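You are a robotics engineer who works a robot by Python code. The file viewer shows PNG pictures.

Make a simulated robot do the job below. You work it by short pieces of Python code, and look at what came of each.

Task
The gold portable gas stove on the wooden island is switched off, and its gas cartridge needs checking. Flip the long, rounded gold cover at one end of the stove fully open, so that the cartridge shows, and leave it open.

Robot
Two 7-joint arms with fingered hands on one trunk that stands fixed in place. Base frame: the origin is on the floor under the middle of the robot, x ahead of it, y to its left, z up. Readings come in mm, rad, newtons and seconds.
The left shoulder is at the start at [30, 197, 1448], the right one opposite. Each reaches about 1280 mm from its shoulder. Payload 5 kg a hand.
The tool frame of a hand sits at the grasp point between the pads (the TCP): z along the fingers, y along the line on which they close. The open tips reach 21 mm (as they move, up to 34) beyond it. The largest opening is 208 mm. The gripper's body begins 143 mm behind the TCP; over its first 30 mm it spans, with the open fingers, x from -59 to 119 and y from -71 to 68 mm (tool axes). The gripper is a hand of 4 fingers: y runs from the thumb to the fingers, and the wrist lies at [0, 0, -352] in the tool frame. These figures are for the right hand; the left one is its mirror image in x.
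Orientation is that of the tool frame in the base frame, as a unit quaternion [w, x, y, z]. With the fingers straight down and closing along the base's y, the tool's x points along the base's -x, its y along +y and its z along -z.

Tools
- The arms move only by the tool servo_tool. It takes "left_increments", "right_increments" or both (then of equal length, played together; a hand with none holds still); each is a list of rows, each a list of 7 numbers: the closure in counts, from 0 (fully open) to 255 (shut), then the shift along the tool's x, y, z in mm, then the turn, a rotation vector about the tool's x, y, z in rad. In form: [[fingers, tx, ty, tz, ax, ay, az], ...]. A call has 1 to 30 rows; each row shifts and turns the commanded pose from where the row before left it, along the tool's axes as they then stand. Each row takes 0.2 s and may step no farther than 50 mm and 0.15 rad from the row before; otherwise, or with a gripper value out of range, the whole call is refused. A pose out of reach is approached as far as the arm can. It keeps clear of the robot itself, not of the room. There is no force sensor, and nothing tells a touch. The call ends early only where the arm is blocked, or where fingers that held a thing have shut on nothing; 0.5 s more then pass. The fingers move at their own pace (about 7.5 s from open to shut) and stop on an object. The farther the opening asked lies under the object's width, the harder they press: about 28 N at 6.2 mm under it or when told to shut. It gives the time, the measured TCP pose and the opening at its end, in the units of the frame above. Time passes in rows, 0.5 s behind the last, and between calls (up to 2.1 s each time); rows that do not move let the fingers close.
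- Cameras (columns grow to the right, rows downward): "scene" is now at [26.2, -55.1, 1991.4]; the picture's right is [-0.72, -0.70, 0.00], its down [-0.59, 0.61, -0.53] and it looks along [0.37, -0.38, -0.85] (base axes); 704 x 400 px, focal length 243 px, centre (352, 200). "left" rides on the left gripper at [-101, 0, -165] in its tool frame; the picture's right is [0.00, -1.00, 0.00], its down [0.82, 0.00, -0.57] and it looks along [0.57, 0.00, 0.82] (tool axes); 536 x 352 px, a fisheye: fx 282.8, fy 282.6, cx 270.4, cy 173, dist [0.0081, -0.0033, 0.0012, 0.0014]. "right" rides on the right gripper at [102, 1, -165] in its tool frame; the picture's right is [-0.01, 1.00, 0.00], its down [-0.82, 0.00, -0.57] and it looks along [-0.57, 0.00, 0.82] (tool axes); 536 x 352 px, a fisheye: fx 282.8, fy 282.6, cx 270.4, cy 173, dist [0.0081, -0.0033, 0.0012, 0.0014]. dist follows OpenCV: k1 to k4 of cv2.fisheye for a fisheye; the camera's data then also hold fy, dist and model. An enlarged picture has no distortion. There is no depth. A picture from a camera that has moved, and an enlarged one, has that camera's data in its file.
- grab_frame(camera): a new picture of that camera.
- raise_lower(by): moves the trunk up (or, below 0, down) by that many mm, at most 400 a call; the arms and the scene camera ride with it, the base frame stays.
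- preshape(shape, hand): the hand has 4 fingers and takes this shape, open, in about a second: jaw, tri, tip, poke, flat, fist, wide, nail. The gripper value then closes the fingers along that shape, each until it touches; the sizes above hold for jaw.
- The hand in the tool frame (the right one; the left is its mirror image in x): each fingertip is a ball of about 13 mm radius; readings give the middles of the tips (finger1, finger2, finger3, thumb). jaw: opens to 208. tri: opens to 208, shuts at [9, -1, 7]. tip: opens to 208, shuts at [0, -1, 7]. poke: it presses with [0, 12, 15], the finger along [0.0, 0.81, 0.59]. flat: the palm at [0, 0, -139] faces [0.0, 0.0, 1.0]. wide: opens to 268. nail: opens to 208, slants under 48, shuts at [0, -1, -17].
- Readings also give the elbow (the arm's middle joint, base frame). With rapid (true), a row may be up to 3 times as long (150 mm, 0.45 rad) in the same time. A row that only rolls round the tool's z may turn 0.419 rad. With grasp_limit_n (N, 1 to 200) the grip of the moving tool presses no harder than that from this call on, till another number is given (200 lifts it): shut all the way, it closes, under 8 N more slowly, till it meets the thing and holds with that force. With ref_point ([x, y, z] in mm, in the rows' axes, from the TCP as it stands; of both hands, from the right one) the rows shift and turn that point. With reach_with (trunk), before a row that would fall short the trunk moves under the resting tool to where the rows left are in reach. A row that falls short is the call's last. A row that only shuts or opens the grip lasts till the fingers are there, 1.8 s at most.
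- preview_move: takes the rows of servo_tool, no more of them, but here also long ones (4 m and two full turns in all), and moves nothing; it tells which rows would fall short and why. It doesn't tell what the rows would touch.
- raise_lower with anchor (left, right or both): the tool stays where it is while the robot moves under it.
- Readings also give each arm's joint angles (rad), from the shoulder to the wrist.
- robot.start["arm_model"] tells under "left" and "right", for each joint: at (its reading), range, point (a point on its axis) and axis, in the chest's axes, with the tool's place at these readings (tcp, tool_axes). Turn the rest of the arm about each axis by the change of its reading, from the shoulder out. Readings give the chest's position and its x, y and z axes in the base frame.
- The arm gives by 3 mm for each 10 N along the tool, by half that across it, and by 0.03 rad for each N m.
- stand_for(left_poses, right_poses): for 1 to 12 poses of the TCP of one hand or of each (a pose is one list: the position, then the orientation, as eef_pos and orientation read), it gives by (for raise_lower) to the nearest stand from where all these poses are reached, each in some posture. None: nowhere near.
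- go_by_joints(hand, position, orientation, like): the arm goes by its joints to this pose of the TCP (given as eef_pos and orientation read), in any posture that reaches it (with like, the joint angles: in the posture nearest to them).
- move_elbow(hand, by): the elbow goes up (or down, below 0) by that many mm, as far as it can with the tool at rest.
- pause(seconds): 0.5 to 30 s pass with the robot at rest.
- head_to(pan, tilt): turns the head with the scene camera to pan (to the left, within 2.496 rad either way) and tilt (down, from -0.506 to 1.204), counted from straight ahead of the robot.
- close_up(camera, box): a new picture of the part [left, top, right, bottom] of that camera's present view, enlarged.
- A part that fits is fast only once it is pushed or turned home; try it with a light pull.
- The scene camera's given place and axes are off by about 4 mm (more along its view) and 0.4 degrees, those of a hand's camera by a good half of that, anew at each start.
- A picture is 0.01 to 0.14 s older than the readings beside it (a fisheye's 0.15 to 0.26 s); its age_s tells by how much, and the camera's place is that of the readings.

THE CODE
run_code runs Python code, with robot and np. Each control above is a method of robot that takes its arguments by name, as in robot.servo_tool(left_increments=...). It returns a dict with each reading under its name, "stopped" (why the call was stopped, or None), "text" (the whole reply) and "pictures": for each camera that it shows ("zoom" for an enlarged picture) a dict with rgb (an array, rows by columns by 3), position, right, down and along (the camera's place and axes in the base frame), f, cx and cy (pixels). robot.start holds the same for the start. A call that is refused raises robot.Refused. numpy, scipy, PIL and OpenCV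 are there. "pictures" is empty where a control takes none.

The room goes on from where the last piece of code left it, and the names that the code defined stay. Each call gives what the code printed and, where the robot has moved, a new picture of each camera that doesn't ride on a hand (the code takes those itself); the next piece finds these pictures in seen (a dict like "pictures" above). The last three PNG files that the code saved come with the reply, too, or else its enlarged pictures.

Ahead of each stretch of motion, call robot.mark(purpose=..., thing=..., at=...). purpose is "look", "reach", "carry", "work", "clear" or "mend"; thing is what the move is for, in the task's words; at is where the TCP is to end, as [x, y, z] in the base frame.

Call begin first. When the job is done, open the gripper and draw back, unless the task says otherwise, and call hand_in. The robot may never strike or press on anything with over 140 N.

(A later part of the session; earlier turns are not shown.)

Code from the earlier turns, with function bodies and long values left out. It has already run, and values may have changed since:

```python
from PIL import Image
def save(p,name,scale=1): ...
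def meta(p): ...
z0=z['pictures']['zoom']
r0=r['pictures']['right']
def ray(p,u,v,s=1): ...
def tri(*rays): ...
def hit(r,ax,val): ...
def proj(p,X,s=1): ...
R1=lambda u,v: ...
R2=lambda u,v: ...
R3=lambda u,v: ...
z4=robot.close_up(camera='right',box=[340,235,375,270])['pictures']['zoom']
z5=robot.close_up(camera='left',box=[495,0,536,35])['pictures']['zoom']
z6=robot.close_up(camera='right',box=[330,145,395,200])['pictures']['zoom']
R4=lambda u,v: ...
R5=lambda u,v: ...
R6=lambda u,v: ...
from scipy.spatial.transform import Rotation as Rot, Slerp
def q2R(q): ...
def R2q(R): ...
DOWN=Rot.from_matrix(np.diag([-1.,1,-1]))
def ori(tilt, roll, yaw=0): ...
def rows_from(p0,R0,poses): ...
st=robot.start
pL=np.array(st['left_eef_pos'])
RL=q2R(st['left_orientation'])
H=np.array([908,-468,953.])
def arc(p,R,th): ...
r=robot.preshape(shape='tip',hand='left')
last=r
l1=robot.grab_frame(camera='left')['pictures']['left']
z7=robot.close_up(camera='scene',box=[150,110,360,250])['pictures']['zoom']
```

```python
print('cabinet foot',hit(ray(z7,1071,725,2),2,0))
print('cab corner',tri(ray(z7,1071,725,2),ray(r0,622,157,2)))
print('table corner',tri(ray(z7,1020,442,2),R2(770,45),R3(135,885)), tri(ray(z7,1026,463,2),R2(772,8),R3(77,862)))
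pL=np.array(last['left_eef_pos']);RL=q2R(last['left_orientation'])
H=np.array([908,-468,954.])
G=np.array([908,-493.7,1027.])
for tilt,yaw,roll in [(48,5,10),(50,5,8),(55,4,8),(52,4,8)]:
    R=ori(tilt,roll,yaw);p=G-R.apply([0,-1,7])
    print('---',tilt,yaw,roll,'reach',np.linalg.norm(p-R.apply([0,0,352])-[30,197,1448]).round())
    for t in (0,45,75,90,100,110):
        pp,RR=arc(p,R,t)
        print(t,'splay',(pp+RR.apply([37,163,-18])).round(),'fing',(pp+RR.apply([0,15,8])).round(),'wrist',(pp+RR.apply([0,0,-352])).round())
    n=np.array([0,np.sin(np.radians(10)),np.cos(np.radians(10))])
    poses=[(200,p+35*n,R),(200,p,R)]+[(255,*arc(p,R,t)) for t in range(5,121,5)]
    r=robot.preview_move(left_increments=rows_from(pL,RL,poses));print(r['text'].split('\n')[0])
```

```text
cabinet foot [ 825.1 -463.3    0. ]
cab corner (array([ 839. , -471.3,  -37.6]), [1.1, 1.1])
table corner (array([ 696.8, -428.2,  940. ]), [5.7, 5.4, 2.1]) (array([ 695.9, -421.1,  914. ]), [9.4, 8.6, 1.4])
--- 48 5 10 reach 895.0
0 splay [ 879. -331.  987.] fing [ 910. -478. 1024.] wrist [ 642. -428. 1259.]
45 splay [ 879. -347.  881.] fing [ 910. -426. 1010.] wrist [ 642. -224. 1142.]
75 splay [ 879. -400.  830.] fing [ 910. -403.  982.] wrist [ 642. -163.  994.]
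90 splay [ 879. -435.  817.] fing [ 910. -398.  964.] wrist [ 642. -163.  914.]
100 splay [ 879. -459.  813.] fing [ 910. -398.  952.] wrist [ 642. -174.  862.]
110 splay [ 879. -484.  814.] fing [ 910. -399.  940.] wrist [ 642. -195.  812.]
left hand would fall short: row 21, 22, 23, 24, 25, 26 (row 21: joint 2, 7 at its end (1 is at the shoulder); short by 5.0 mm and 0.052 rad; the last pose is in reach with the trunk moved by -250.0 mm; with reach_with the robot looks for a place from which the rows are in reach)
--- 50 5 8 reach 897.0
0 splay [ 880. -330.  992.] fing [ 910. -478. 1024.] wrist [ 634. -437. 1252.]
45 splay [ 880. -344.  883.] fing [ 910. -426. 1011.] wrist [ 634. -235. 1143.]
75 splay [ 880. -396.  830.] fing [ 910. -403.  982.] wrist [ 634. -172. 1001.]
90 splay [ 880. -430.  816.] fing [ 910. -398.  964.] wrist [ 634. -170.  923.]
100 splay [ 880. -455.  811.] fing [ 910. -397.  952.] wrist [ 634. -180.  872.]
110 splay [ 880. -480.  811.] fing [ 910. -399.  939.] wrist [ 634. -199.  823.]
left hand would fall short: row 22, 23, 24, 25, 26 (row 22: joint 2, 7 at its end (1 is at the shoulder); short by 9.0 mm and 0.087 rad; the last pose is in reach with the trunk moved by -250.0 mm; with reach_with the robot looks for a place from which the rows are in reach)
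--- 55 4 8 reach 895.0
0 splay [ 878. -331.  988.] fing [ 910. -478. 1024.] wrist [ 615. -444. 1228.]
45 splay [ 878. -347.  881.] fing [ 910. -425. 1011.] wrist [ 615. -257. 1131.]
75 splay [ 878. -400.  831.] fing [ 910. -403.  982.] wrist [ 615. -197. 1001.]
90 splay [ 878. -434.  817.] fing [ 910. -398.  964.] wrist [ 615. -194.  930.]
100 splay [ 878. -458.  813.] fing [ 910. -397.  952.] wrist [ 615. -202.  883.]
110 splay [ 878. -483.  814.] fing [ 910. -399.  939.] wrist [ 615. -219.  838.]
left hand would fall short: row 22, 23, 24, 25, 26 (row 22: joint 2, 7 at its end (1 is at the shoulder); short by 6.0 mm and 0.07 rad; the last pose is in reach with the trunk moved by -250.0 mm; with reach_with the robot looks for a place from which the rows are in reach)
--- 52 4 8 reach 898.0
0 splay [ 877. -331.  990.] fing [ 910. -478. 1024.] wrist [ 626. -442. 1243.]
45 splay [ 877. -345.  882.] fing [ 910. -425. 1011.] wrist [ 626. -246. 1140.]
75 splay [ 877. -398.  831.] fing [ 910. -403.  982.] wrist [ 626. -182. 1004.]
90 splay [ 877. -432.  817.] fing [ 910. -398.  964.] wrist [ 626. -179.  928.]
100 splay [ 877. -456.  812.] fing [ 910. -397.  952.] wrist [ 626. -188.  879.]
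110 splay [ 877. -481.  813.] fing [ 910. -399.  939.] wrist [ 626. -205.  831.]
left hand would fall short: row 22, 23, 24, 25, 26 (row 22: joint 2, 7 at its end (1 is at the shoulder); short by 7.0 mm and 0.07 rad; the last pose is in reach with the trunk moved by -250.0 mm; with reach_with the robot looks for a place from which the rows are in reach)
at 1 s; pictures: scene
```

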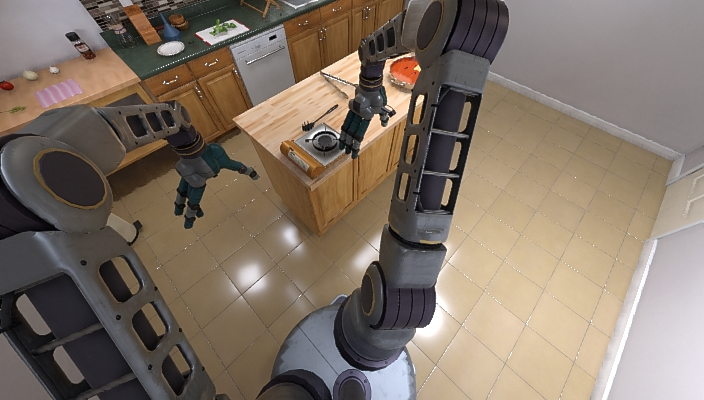

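```python
Rg=ori(52,6,4);pg=G-Rg.apply([0,-1,7])
n=np.array([0,np.sin(np.radians(6)),np.cos(np.radians(6))])
pre=pg+28*n
def ease(t): return t*t*(3-2*t)
sl=Slerp([0,1],Rot.concatenate([RL,Rg]))
c1=pre+np.array([-20,40,70.])
N=30;poses=[]
for i in range(1,N+1):
    s=ease(i/N)
    poses.append((min(205,round(205*i/29)),(1-s)**2*pL+2*s*(1-s)*c1+s*s*pre,sl(s)))
rows=rows_from(pL,RL,poses)
print(max(np.linalg.norm(r[1:4]) for r in rows),max(np.linalg.norm(r[4:]) for r in rows))
pv=robot.preview_move(left_increments=rows);print(pv['text'])
if 'fall short' not in pv['text']:
    robot.mark(purpose='reach',thing='black tab of the gold cover',at=[float(a) for a in pg.round()])
    last=robot.servo_tool(left_increments=rows);print(last['text'])
    cmd=(pre.copy(),Rg)
    print(pre,R2q(Rg))
    l2=robot.grab_frame(camera='left')['pictures']['left'];save(l2,'l2.png',2)
    a1=robot.close_up(camera='left',box=[200,120,340,260])['pictures']['zoom'];save(a1,'a1.png',2)
    a2=robot.close_up(camera='right',box=[325,225,395,295])['pictures']['zoom'];save(a2,'a2.png',2)
```

```text
27.275647135021746 0.046022553151860233
every row is in reach
left fingertips at the last pose, as now bent (base frame): [[921.0, -324.0, 1086.0], [916.0, -374.0, 1045.0], [875.0, -327.0, 1027.0], [898.0, -609.0, 1072.0]]
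time: 8.3
left_eef_pos: [902.0, -490.3, 1062.3]
left_orientation: [0.438, 0.007, 0.897, -0.064]
left_finger_gap: 41.2
left_shape: tip
left_fingertips: [[-36.5, 164.1, -20.0], [-0.1, 32.9, 7.5], [36.9, 161.2, -17.3], [-0.5, -34.3, 5.3]]
left_joint angles: [-1.052, 1.782, -0.873, 0.766, -0.173, 0.361, 2.897]
left_elbow: [286.3, -207.7, 1461.6]
right_eef_pos: [541.5, -682.3, 1226.8]
right_orientation: [-0.001, 0.0, 1.0, 0.001]
right_finger_gap: 208.0
right_shape: jaw
right_fingertips: [[37.5, 115.5, 8.3], [0.1, 116.2, 8.4], [-37.4, 116.0, 8.8], [0.2, -118.5, 5.9]]
right_joint angles: [0.717, 0.396, 0.059, 1.573, -0.36, 0.981, -2.063]
right_elbow: [199.1, -477.6, 1797.5]
left joints allow a turn about the tool's z of: [6.283, -0.524]
trunk travel left (down, up): [-300.0, 190.0]
chest position: [4.4, -6.0, 1445.5]
chest axes: [[1.0, 0.0, -0.0035], [0.0, 1.0, 0.0041], [0.0035, -0.0041, 1.0]]
head pan, tilt: [-0.798, 1.012]
[ 902.56711808 -488.94795062 1058.98814029] [0.43914534249032616, 0.008395874680633745, 0.8962148253498601, -0.06228855657760217]
at 8 s; pictures: scene, l2.png, a1.png, a2.png
```

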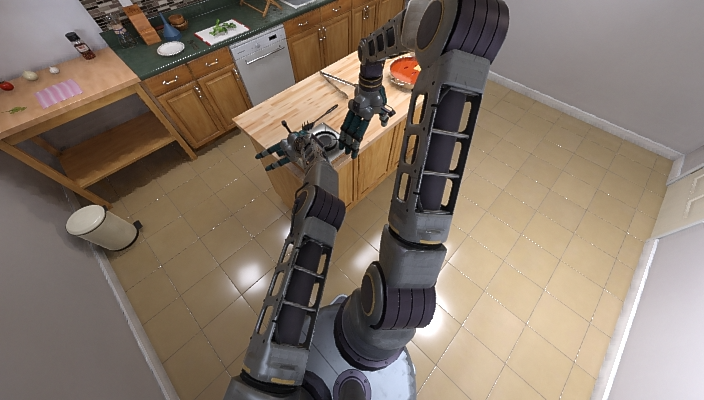

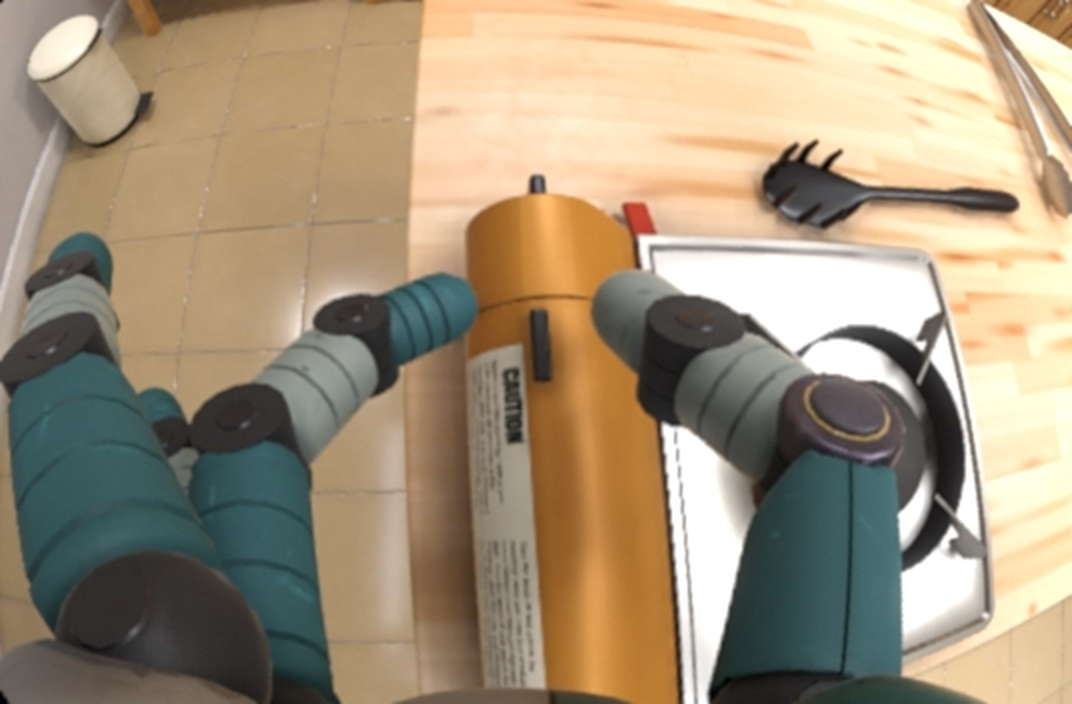

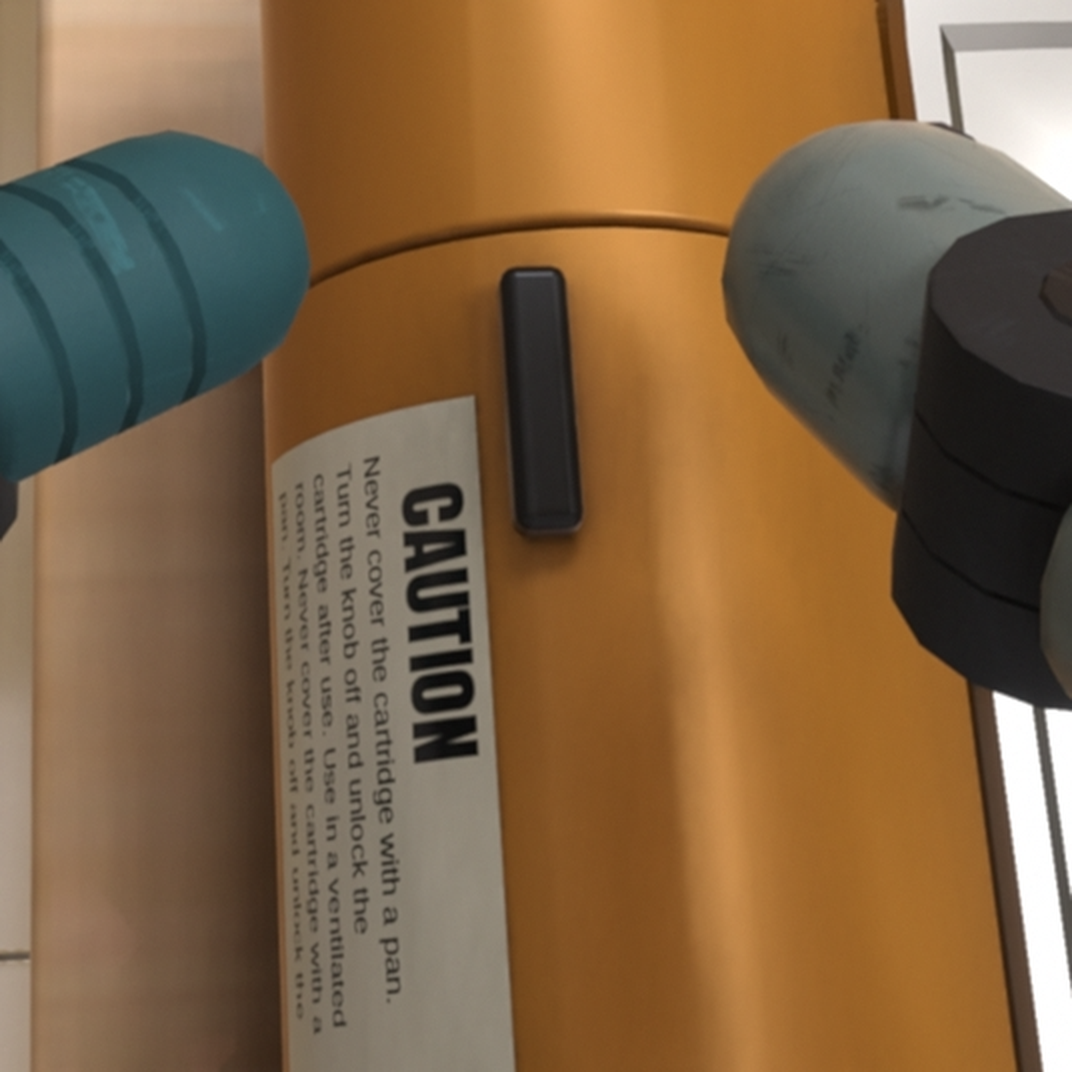

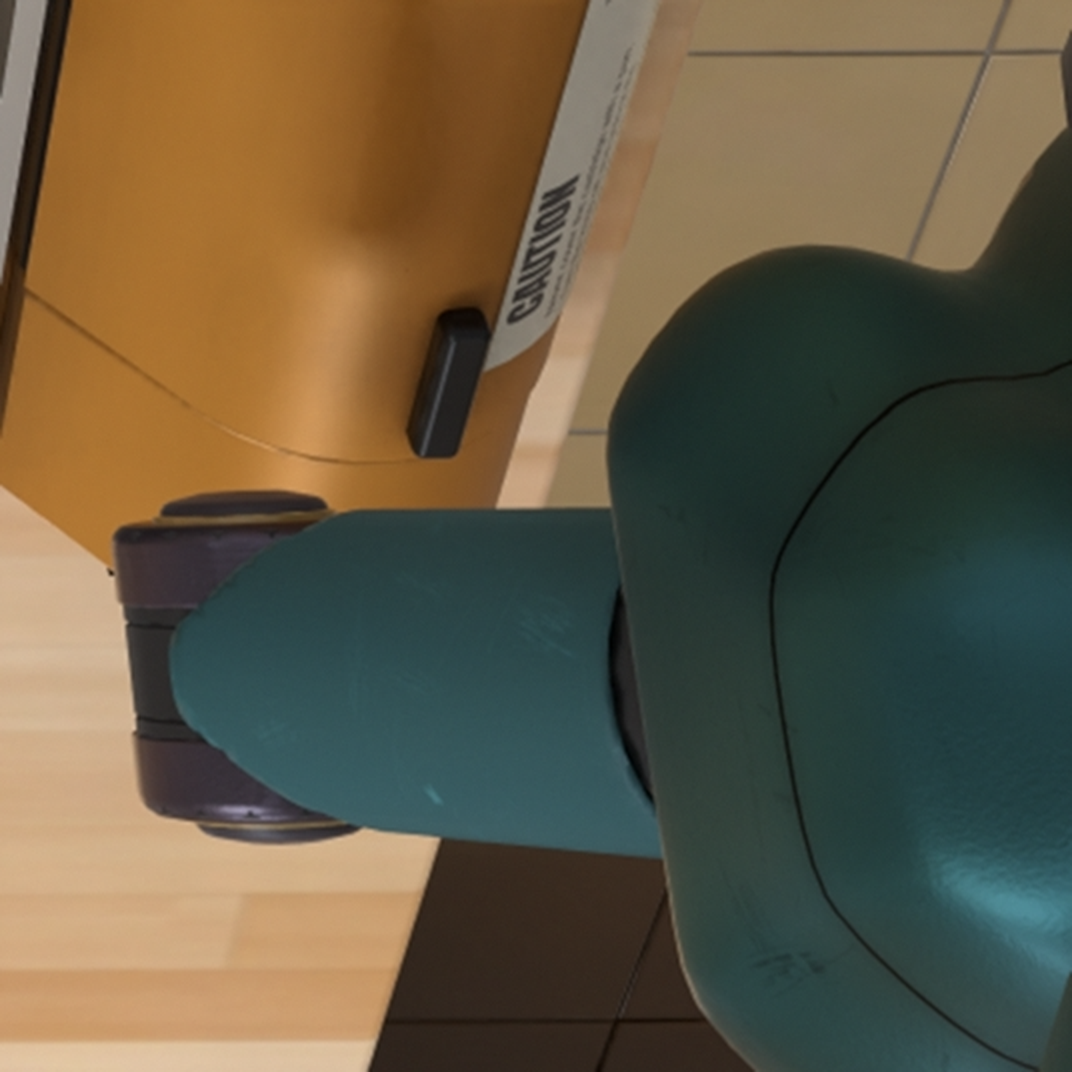

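```python
A1=lambda u,v:ray(a1,u,v,2);A2=lambda u,v:ray(a2,u,v,2)
print(meta(a1))
for nm,a,b,c in [('top near outer',(526,522),(833,351),(564,466)),('top near inner',(573,521),(868,349),(529,468)),('top far outer',(511,274),(1037,23),(530,600)),('label',(474,396),(835,185),(563,505))]:
    print(nm,'L-L',tri(A1(*a),R5(*b)),'L-R',tri(A1(*a),R4(*c)),'all',tri(A1(*a),R5(*b),R4(*c)))
print('now L-R',tri(A1(526,522),A2(484,340)),tri(A1(573,521),A2(452,342)),tri(A1(511,274),A2(454,456)),tri(A1(474,396),A2(483,372)))
print('label bottom',tri(A1(273,465),R5(415,245)))
def tips(r,h='left'): return np.array(r[h+'_eef_pos'])+q2R(r[h+'_orientation']).apply(np.array(r[h+'_fingertips']))
T=tips(last);print(T.round(1))
from PIL import ImageDraw
im=Image.open('a1.png').convert('RGB');d=ImageDraw.Draw(im)
for X,rr in ((T[1],13),(T[3],15)):
    u,v=proj(a1,X,2);s=2*a1['f']*rr/((X-a1['position'])@a1['along']);d.ellipse([u-s,v-s,u+s,v+s],outline='red');print(u,v,s)
im.save('a1m.png')
a3=robot.close_up(camera='scene',box=[250,110,330,180])['pictures']['zoom'];save(a3,'a3.png',2)
r1=robot.grab_frame(camera='right')['pictures']['right'];save(r1,'r1.png',2)
```

```text
{'position': array([ 836.7, -463.5, 1243.1]), 'right': array([-0.0682, -0.9914,  0.1115]), 'down': array([-0.9545,  0.0324, -0.2962]), 'along': array([ 0.29  , -0.1266, -0.9486]), 'f': 1027.0, 'cx': 269.4, 'cy': 200.7, 'age_s': 0.215}
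top near outer L-L (array([ 891.5, -490.7, 1022. ]), [1.1, 1.1]) L-R (array([ 891.6, -492.4, 1021.9]), [2.2, 2.2]) all (array([ 892.3, -492.2, 1021.1]), [2.3, 0.4, 2.2])
top near inner L-L (array([ 891.7, -496.1, 1021. ]), [1.2, 1.2]) L-R (array([ 891.4, -497.6, 1022.5]), [2.1, 2.1]) all (array([ 892.5, -497.2, 1020.9]), [2.3, 0.7, 2.2])
top far outer L-L (array([ 920.9, -491. , 1020.8]), [0.6, 0.6]) L-R (array([ 921. , -492.2, 1022. ]), [1.8, 1.8]) all (array([ 921.7, -492. , 1020.9]), [1.6, 0.5, 2.0])
label L-L (array([ 908.6, -486.5, 1013.6]), [0.7, 0.7]) L-R (array([ 908.4, -487.8, 1015.3]), [1.9, 1.9]) all (array([ 909.3, -487.5, 1013.8]), [1.8, 0.6, 2.1])
now L-R (array([ 891.5, -492.4, 1022.7]), [2.2, 2.2]) (array([ 891.4, -497.6, 1023.1]), [2.3, 2.3]) (array([ 920.8, -492.2, 1022.6]), [1.8, 1.8]) (array([ 908.3, -487.8, 1015.7]), [1.9, 1.9])
label bottom (array([ 908.6, -462.8,  986.3]), [0.7, 0.7])
[[ 920.1 -323.6 1085.3]
 [ 910.2 -458.6 1054.2]
 [ 876.7 -329.9 1026.3]
 [ 904.1 -524.9 1063.2]]
221.15905897013192 257.41522771531356 133.61549940315834
915.367888099656 266.5295650203153 155.6171591016282
at 8 s; pictures: a1m.png, a3.png, r1.png
```

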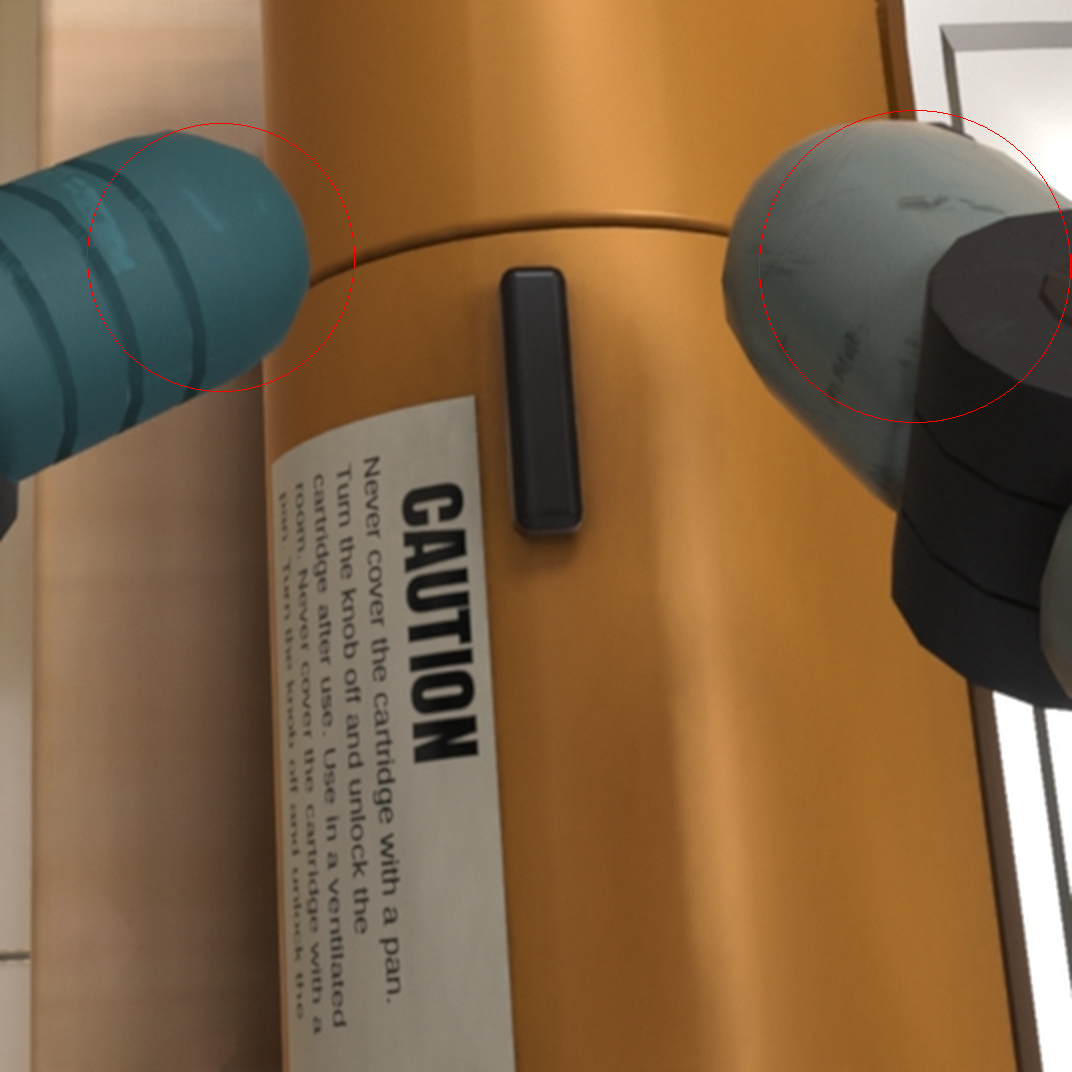

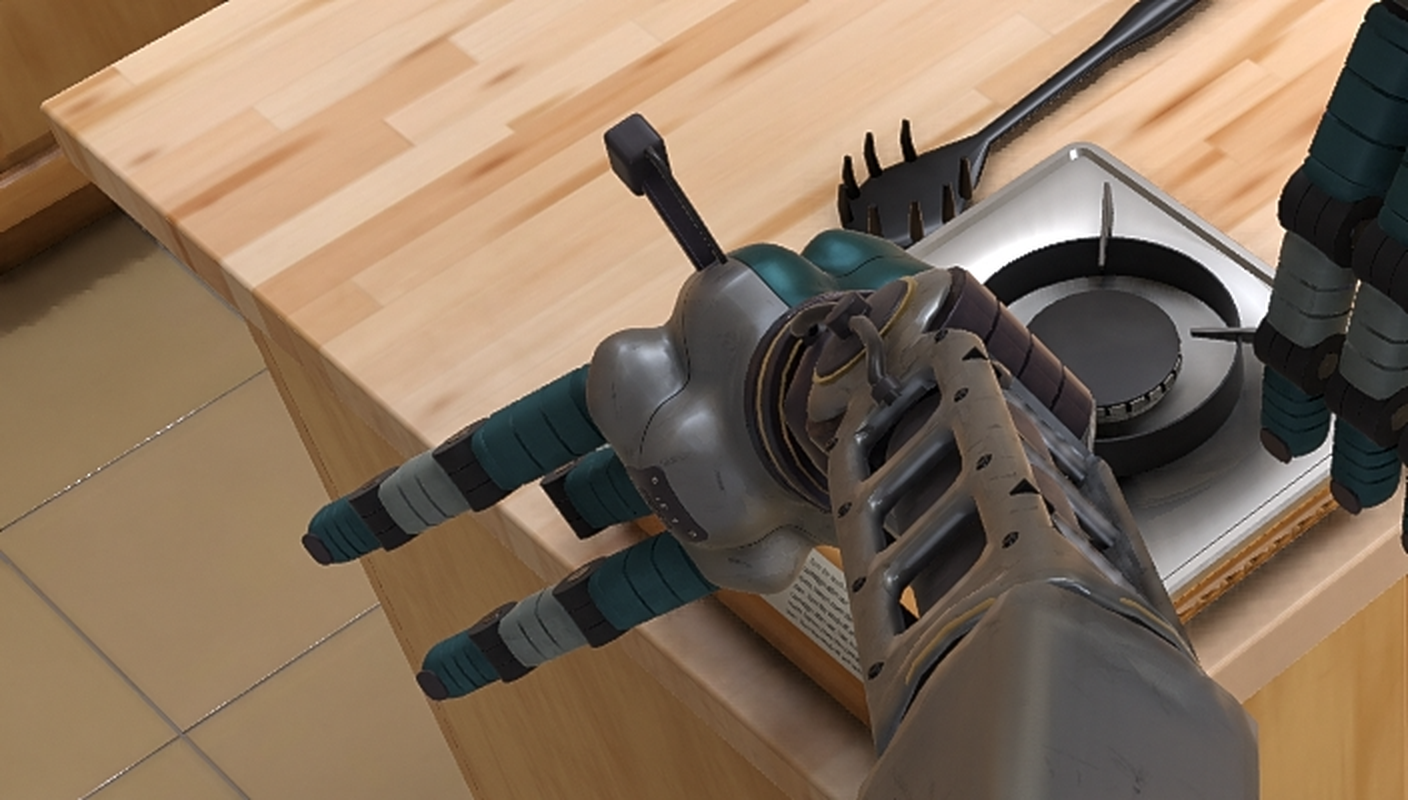

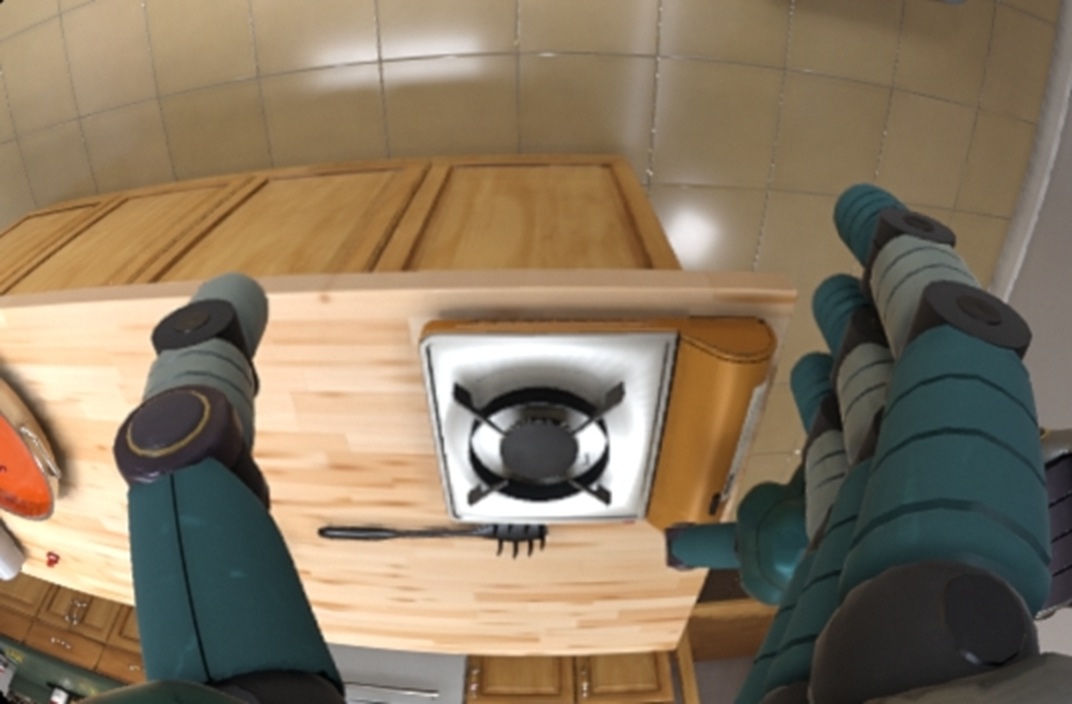

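```python
p0=np.array(last['left_eef_pos']);R0=q2R(last['left_orientation'])
G=np.array([905.5,-496.6,1027.3]);Rg=ori(52,9,4);pg=G-Rg.apply([0,-1,7])
sl=Slerp([0,1],Rot.concatenate([R0,Rg]));N=7
poses=[(min(238,205+round(33*i/5)),p0+(pg-p0)*ease(i/N),sl(ease(i/N))) for i in range(1,N+1)]
rows=rows_from(p0,R0,poses)
print(robot.preview_move(left_increments=rows)['text'])
robot.mark(purpose='reach',thing='black tab of the gold cover',at=[float(a) for a in pg.round()])
last=robot.servo_tool(left_increments=rows);print(last['text']);print(pg,R2q(Rg));print(tips(last).round(1))
b1=robot.close_up(camera='left',box=[220,120,320,220])['pictures']['zoom'];save(b1,'b1.png',2)
b2=robot.close_up(camera='right',box=[330,230,385,285])['pictures']['zoom'];save(b2,'b2.png',2)
```

```text
every row is in reach
left fingertips at the last pose, as now bent (base frame): [[918.0, -326.0, 1047.0], [908.0, -463.0, 1022.0], [875.0, -336.0, 988.0], [902.0, -529.0, 1034.0]]
time: 10.3
left_eef_pos: [901.2, -493.6, 1031.9]
left_orientation: [0.442, -0.003, 0.893, -0.084]
left_finger_gap: 13.3
left_shape: tip
left_fingertips: [[-37.0, 164.2, -19.6], [0.0, 17.2, 8.1], [37.0, 163.0, -20.0], [0.0, -21.3, 4.7]]
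left_joint angles: [-1.063, 1.852, -0.953, 0.757, -0.056, 0.307, 2.915]
left_elbow: [280.6, -210.5, 1428.9]
right_eef_pos: [541.5, -682.3, 1226.7]
right_orientation: [-0.001, 0.0, 1.0, 0.001]
right_finger_gap: 208.0
right_shape: jaw
right_fingertips: [[37.5, 115.5, 8.3], [0.1, 116.2, 8.4], [-37.4, 116.0, 8.8], [0.2, -118.5, 5.9]]
right_joint angles: [0.717, 0.396, 0.059, 1.573, -0.36, 0.981, -2.063]
right_elbow: [199.1, -477.6, 1797.5]
left joints allow a turn about the tool's z of: [6.283, -0.698]
trunk travel left (down, up): [-300.0, 190.0]
chest position: [4.5, -6.0, 1445.7]
chest axes: [[1.0, 0.0, -0.0036], [0.0, 1.0, 0.0042], [0.0036, -0.0042, 1.0]]
head pan, tilt: [-0.798, 1.012]
[ 900.06711808 -494.56049825 1031.34032507] [0.43921463672686867, -0.00310248730594017, 0.8942771905869734, -0.08572738100088728]
[[ 919.6 -325.9 1047.7]
 [ 908.8 -477.8 1024.5]
 [ 874.1 -332.9  989.7]
 [ 903.4 -515.3 1032.4]]
at 10 s; pictures: scene, b1.png, b2.png
```

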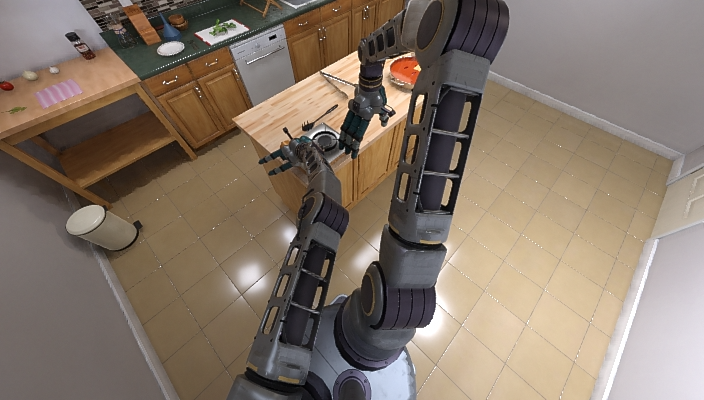

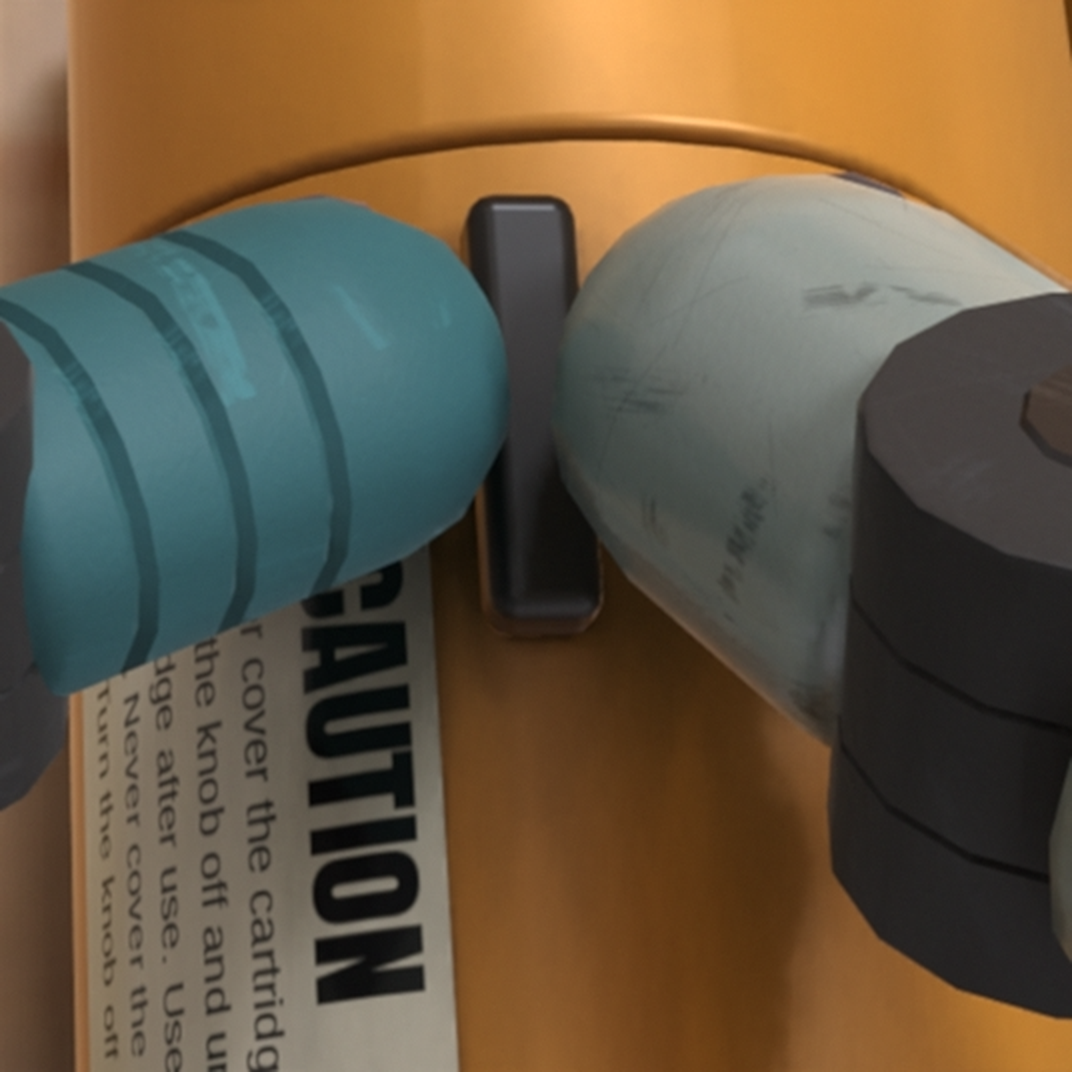

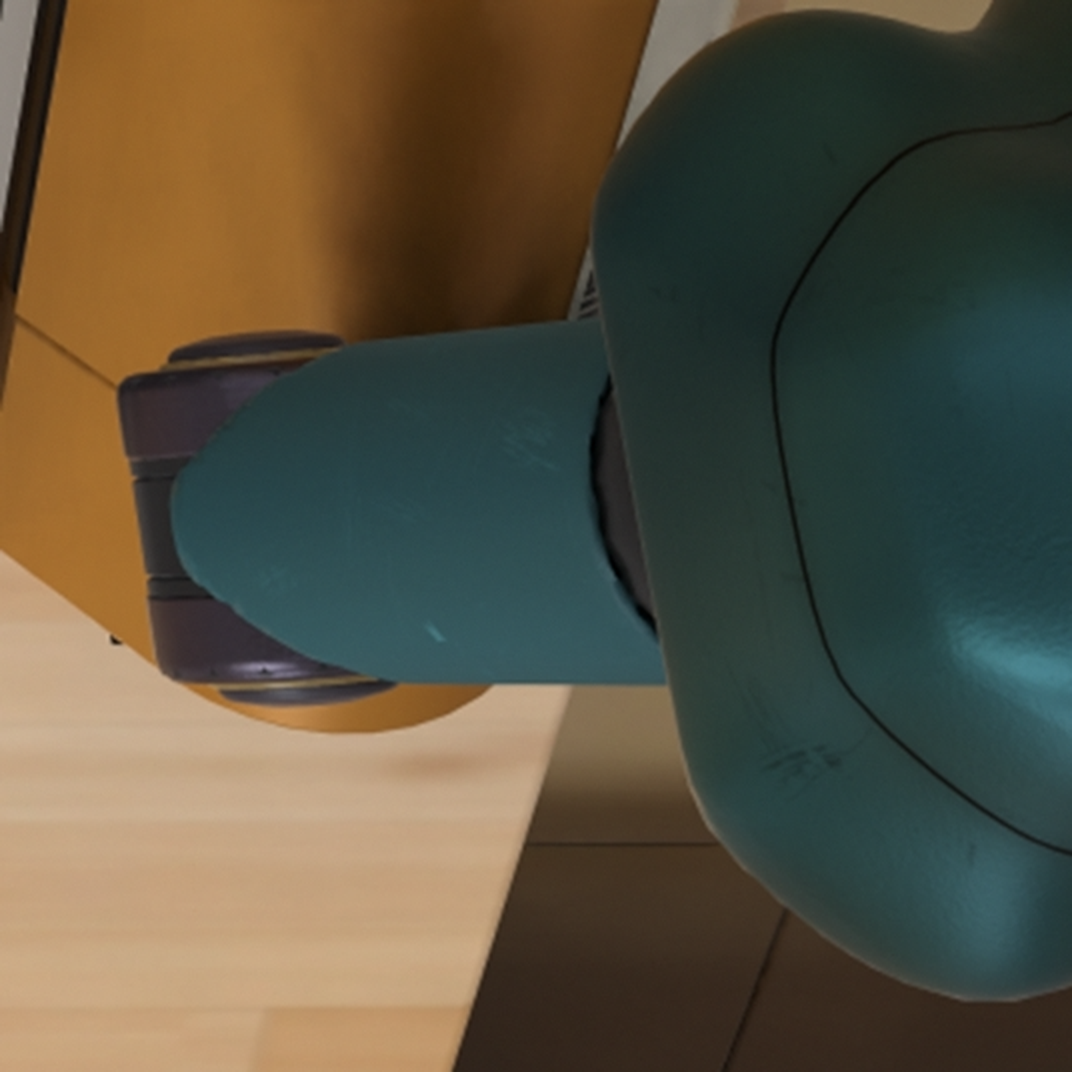

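```python
b3=robot.close_up(camera='left',box=[220,120,320,220])['pictures']['zoom'];save(b3,'b3.png',2);print(meta(b3),meta(b1))
B1=lambda u,v:ray(b1,u,v,2)
print(tri(B1(487,204),R5(1037,23)),tri(B1(510,612),R5(833,351)),tri(B1(586,610),R5(868,349)))
print(tri(B1(487,204),A1(511,274)),tri(B1(510,612),A1(526,522)))
for zz in (1018,1021,1024):
    print(zz,np.linalg.norm(hit(B1(520,197),2,zz)-hit(B1(548,618),2,zz)),np.linalg.norm(hit(A1(532,268),2,zz)-hit(A1(549,528),2,zz)),hit(B1(520,197),2,zz),hit(A1(532,268),2,zz))
T=tips(last)
im=Image.open('b3.png').convert('RGB');d=ImageDraw.Draw(im)
for X,rr in ((T[1],13),(T[3],15)):
    u,v=proj(b3,X,2);s=2*b3['f']*rr/((X-b3['position'])@b3['along']);d.ellipse([u-s,v-s,u+s,v+s],outline='red');print(u,v,s)
im.save('b3.png')
l3=robot.grab_frame(camera='left')['pictures']['left'];save(l3,'l3.png',2)
```

```text
{'position': array([ 833.8, -460.5, 1208.9]), 'right': array([-0.0654, -0.9855,  0.1567]), 'down': array([-0.9522,  0.0146, -0.3053]), 'along': array([ 0.2986, -0.1692, -0.9393]), 'f': 1482.5, 'cx': 270.2, 'cy': 284.1, 'age_s': 0.226} {'position': array([ 833.8, -460.5, 1208.9]), 'right': array([-0.0654, -0.9855,  0.1567]), 'down': array([-0.9522,  0.0146, -0.3053]), 'along': array([ 0.2986, -0.1692, -0.9393]), 'f': 1482.5, 'cx': 270.2, 'cy': 284.1, 'age_s': 0.226}
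(array([ 921.5, -492.7, 1019.4]), [0.4, 0.4]) (array([ 891.8, -492.3, 1020.3]), [1.0, 1.0]) (array([ 892.1, -497.7, 1019.4]), [1.1, 1.1])
(array([ 916.6, -490.3, 1029.8]), [0.6, 0.6]) (array([ 887.7, -489.8, 1031.5]), [0.6, 0.6])
1018 31.30015974400126 31.50063491423625 [ 922.3 -495.2 1018. ] [ 922.  -493.8 1018. ]
1021 30.900161811874035 31.100643080167995 [ 921.  -494.7 1021. ] [ 920.9 -493.4 1021. ]
1024 30.399999999999977 30.700651458885947 [ 919.6 -494.1 1024. ] [ 919.8 -493.  1024. ]
291.22816117974423 339.62857170006606 194.10846642258255
870.5224713700236 368.64935622216206 227.03462710545304
at 10 s; pictures: b3.png, l3.png
```

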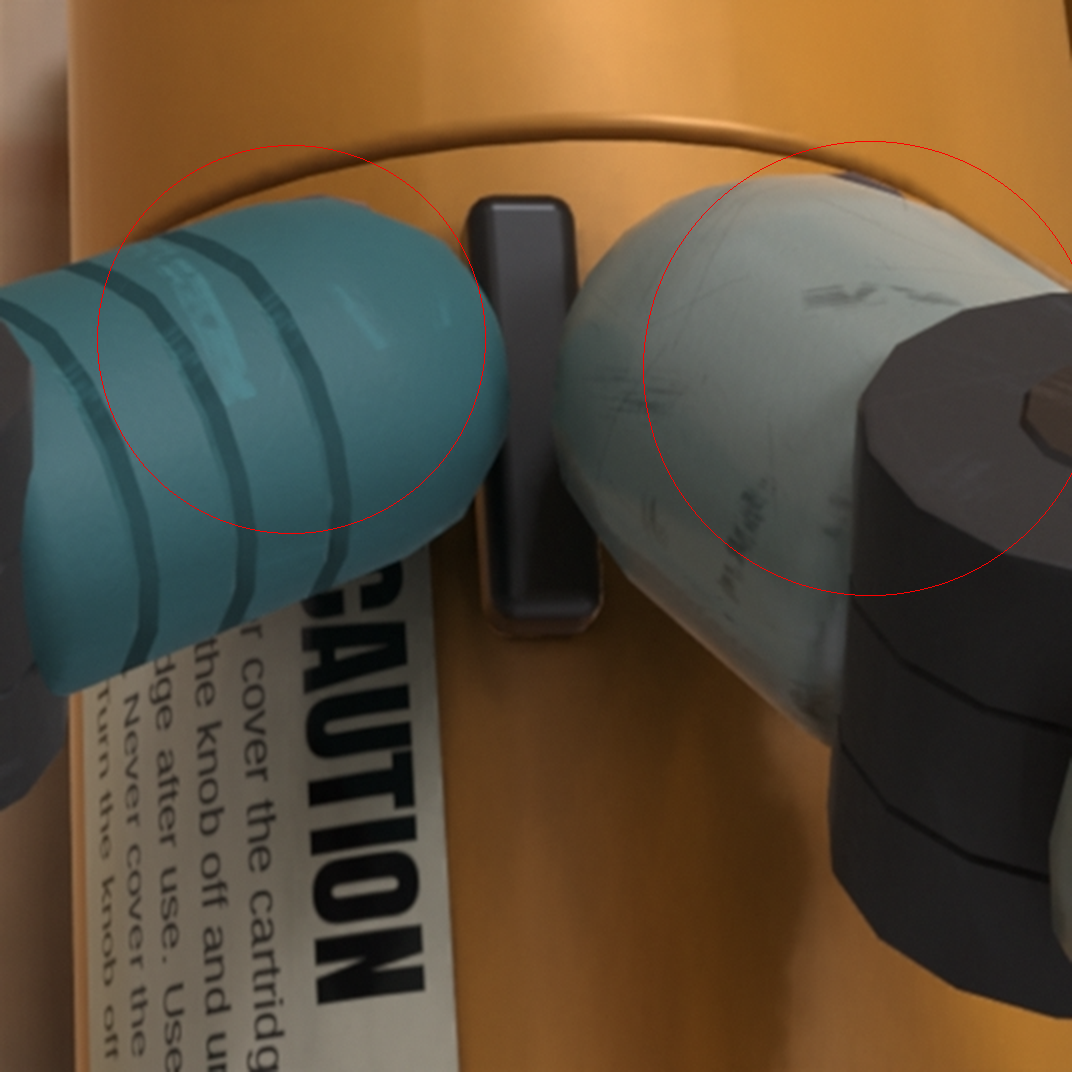

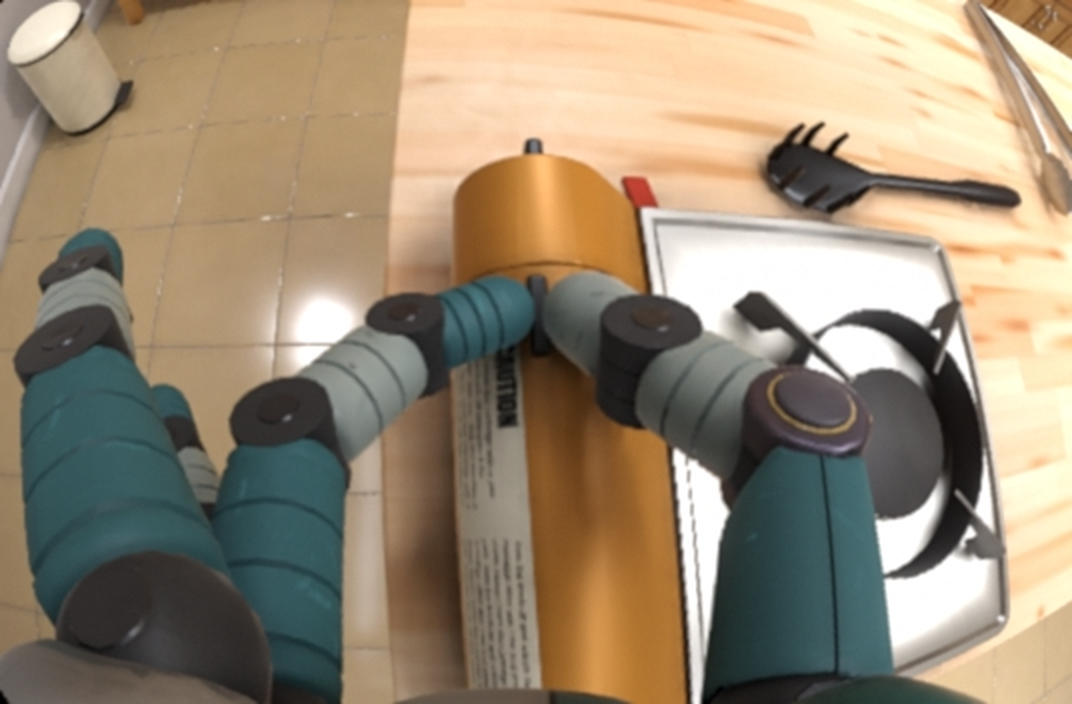

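```python
g=robot.grab_frame(camera='right');print(g.keys())
print(robot.preview_move(left_increments=[[238,0,0,0,0,0,0]])['text'])
# knuckle centres in the plane x_tool=0 (discs stand ~13 mm toward the camera)
def in_tool(p,u,v,r,x=-14):
    o,d=ray(p,u,v,2);R=q2R(r['left_orientation']);o=R.inv().apply(o-np.array(r['left_eef_pos']));d=R.inv().apply(d);return hit((o,d),0,x)
prev={'left_eef_pos':p0,'left_orientation':R2q(R0)}
for nm,a,b,x in [('f pip',(238,416),(279,409),-16),('f dip',(347,312),(397,311),-15),('f tip',(442,305),(500,310),0),('t pip',(843,406),(817,399),-20),('t dip',(692,319),(648,319),-17),('t tip',(633,307),(585,312),0)]:
    print(nm,in_tool(l2,*a,prev,x),in_tool(l3,*b,last,x))
```

```text
dict_keys(['stopped', 'text', 'taken', 'pictures'])
every row is in reach
left fingertips at the last pose, as now bent (base frame): [[919.0, -326.0, 1047.0], [907.0, -476.0, 1024.0], [874.0, -333.0, 988.0], [902.0, -515.0, 1032.0]]
f pip [-16.   77.8 -70.2] [-16.   64.  -68.4]
f dip [-15.   62.5 -19.7] [-15.   43.7 -21.8]
f tip [ 0.  37.7  9.2] [ 0.  14.7  3.4]
t pip [-20.  -71.6 -70.8] [-20.  -65.5 -68.6]
t dip [-17.  -42.2 -27. ] [-17.  -29.7 -29. ]
t tip [  0.  -30.9   7.9] [  0.  -14.6   2.3]
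at 10 s; pictures: scene
```

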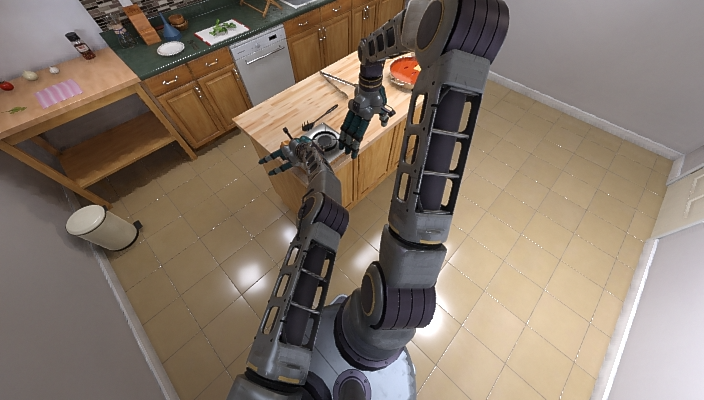

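```python
last=robot.pause(seconds=0.5);print(last['text'].split('right_eef')[0])
b4=robot.close_up(camera='left',box=[220,120,320,220])['pictures']['zoom'];save(b4,'b4.png',2)
b5=robot.close_up(camera='scene',box=[260,115,330,185])['pictures']['zoom'];save(b5,'b5.png',2)
```

```text
time: 10.8
left_eef_pos: [901.2, -493.7, 1032.0]
left_orientation: [0.442, -0.003, 0.893, -0.084]
left_finger_gap: 13.7
left_shape: tip
left_fingertips: [[-37.1, 163.6, -20.0], [0.6, 18.9, 8.6], [37.1, 164.3, -19.9], [-0.9, -21.8, 4.8]]
left_joint angles: [-1.063, 1.852, -0.953, 0.757, -0.056, 0.305, 2.915]
left_elbow: [280.6, -210.5, 1428.9]
at 11 s; pictures: scene, b4.png, b5.png
```

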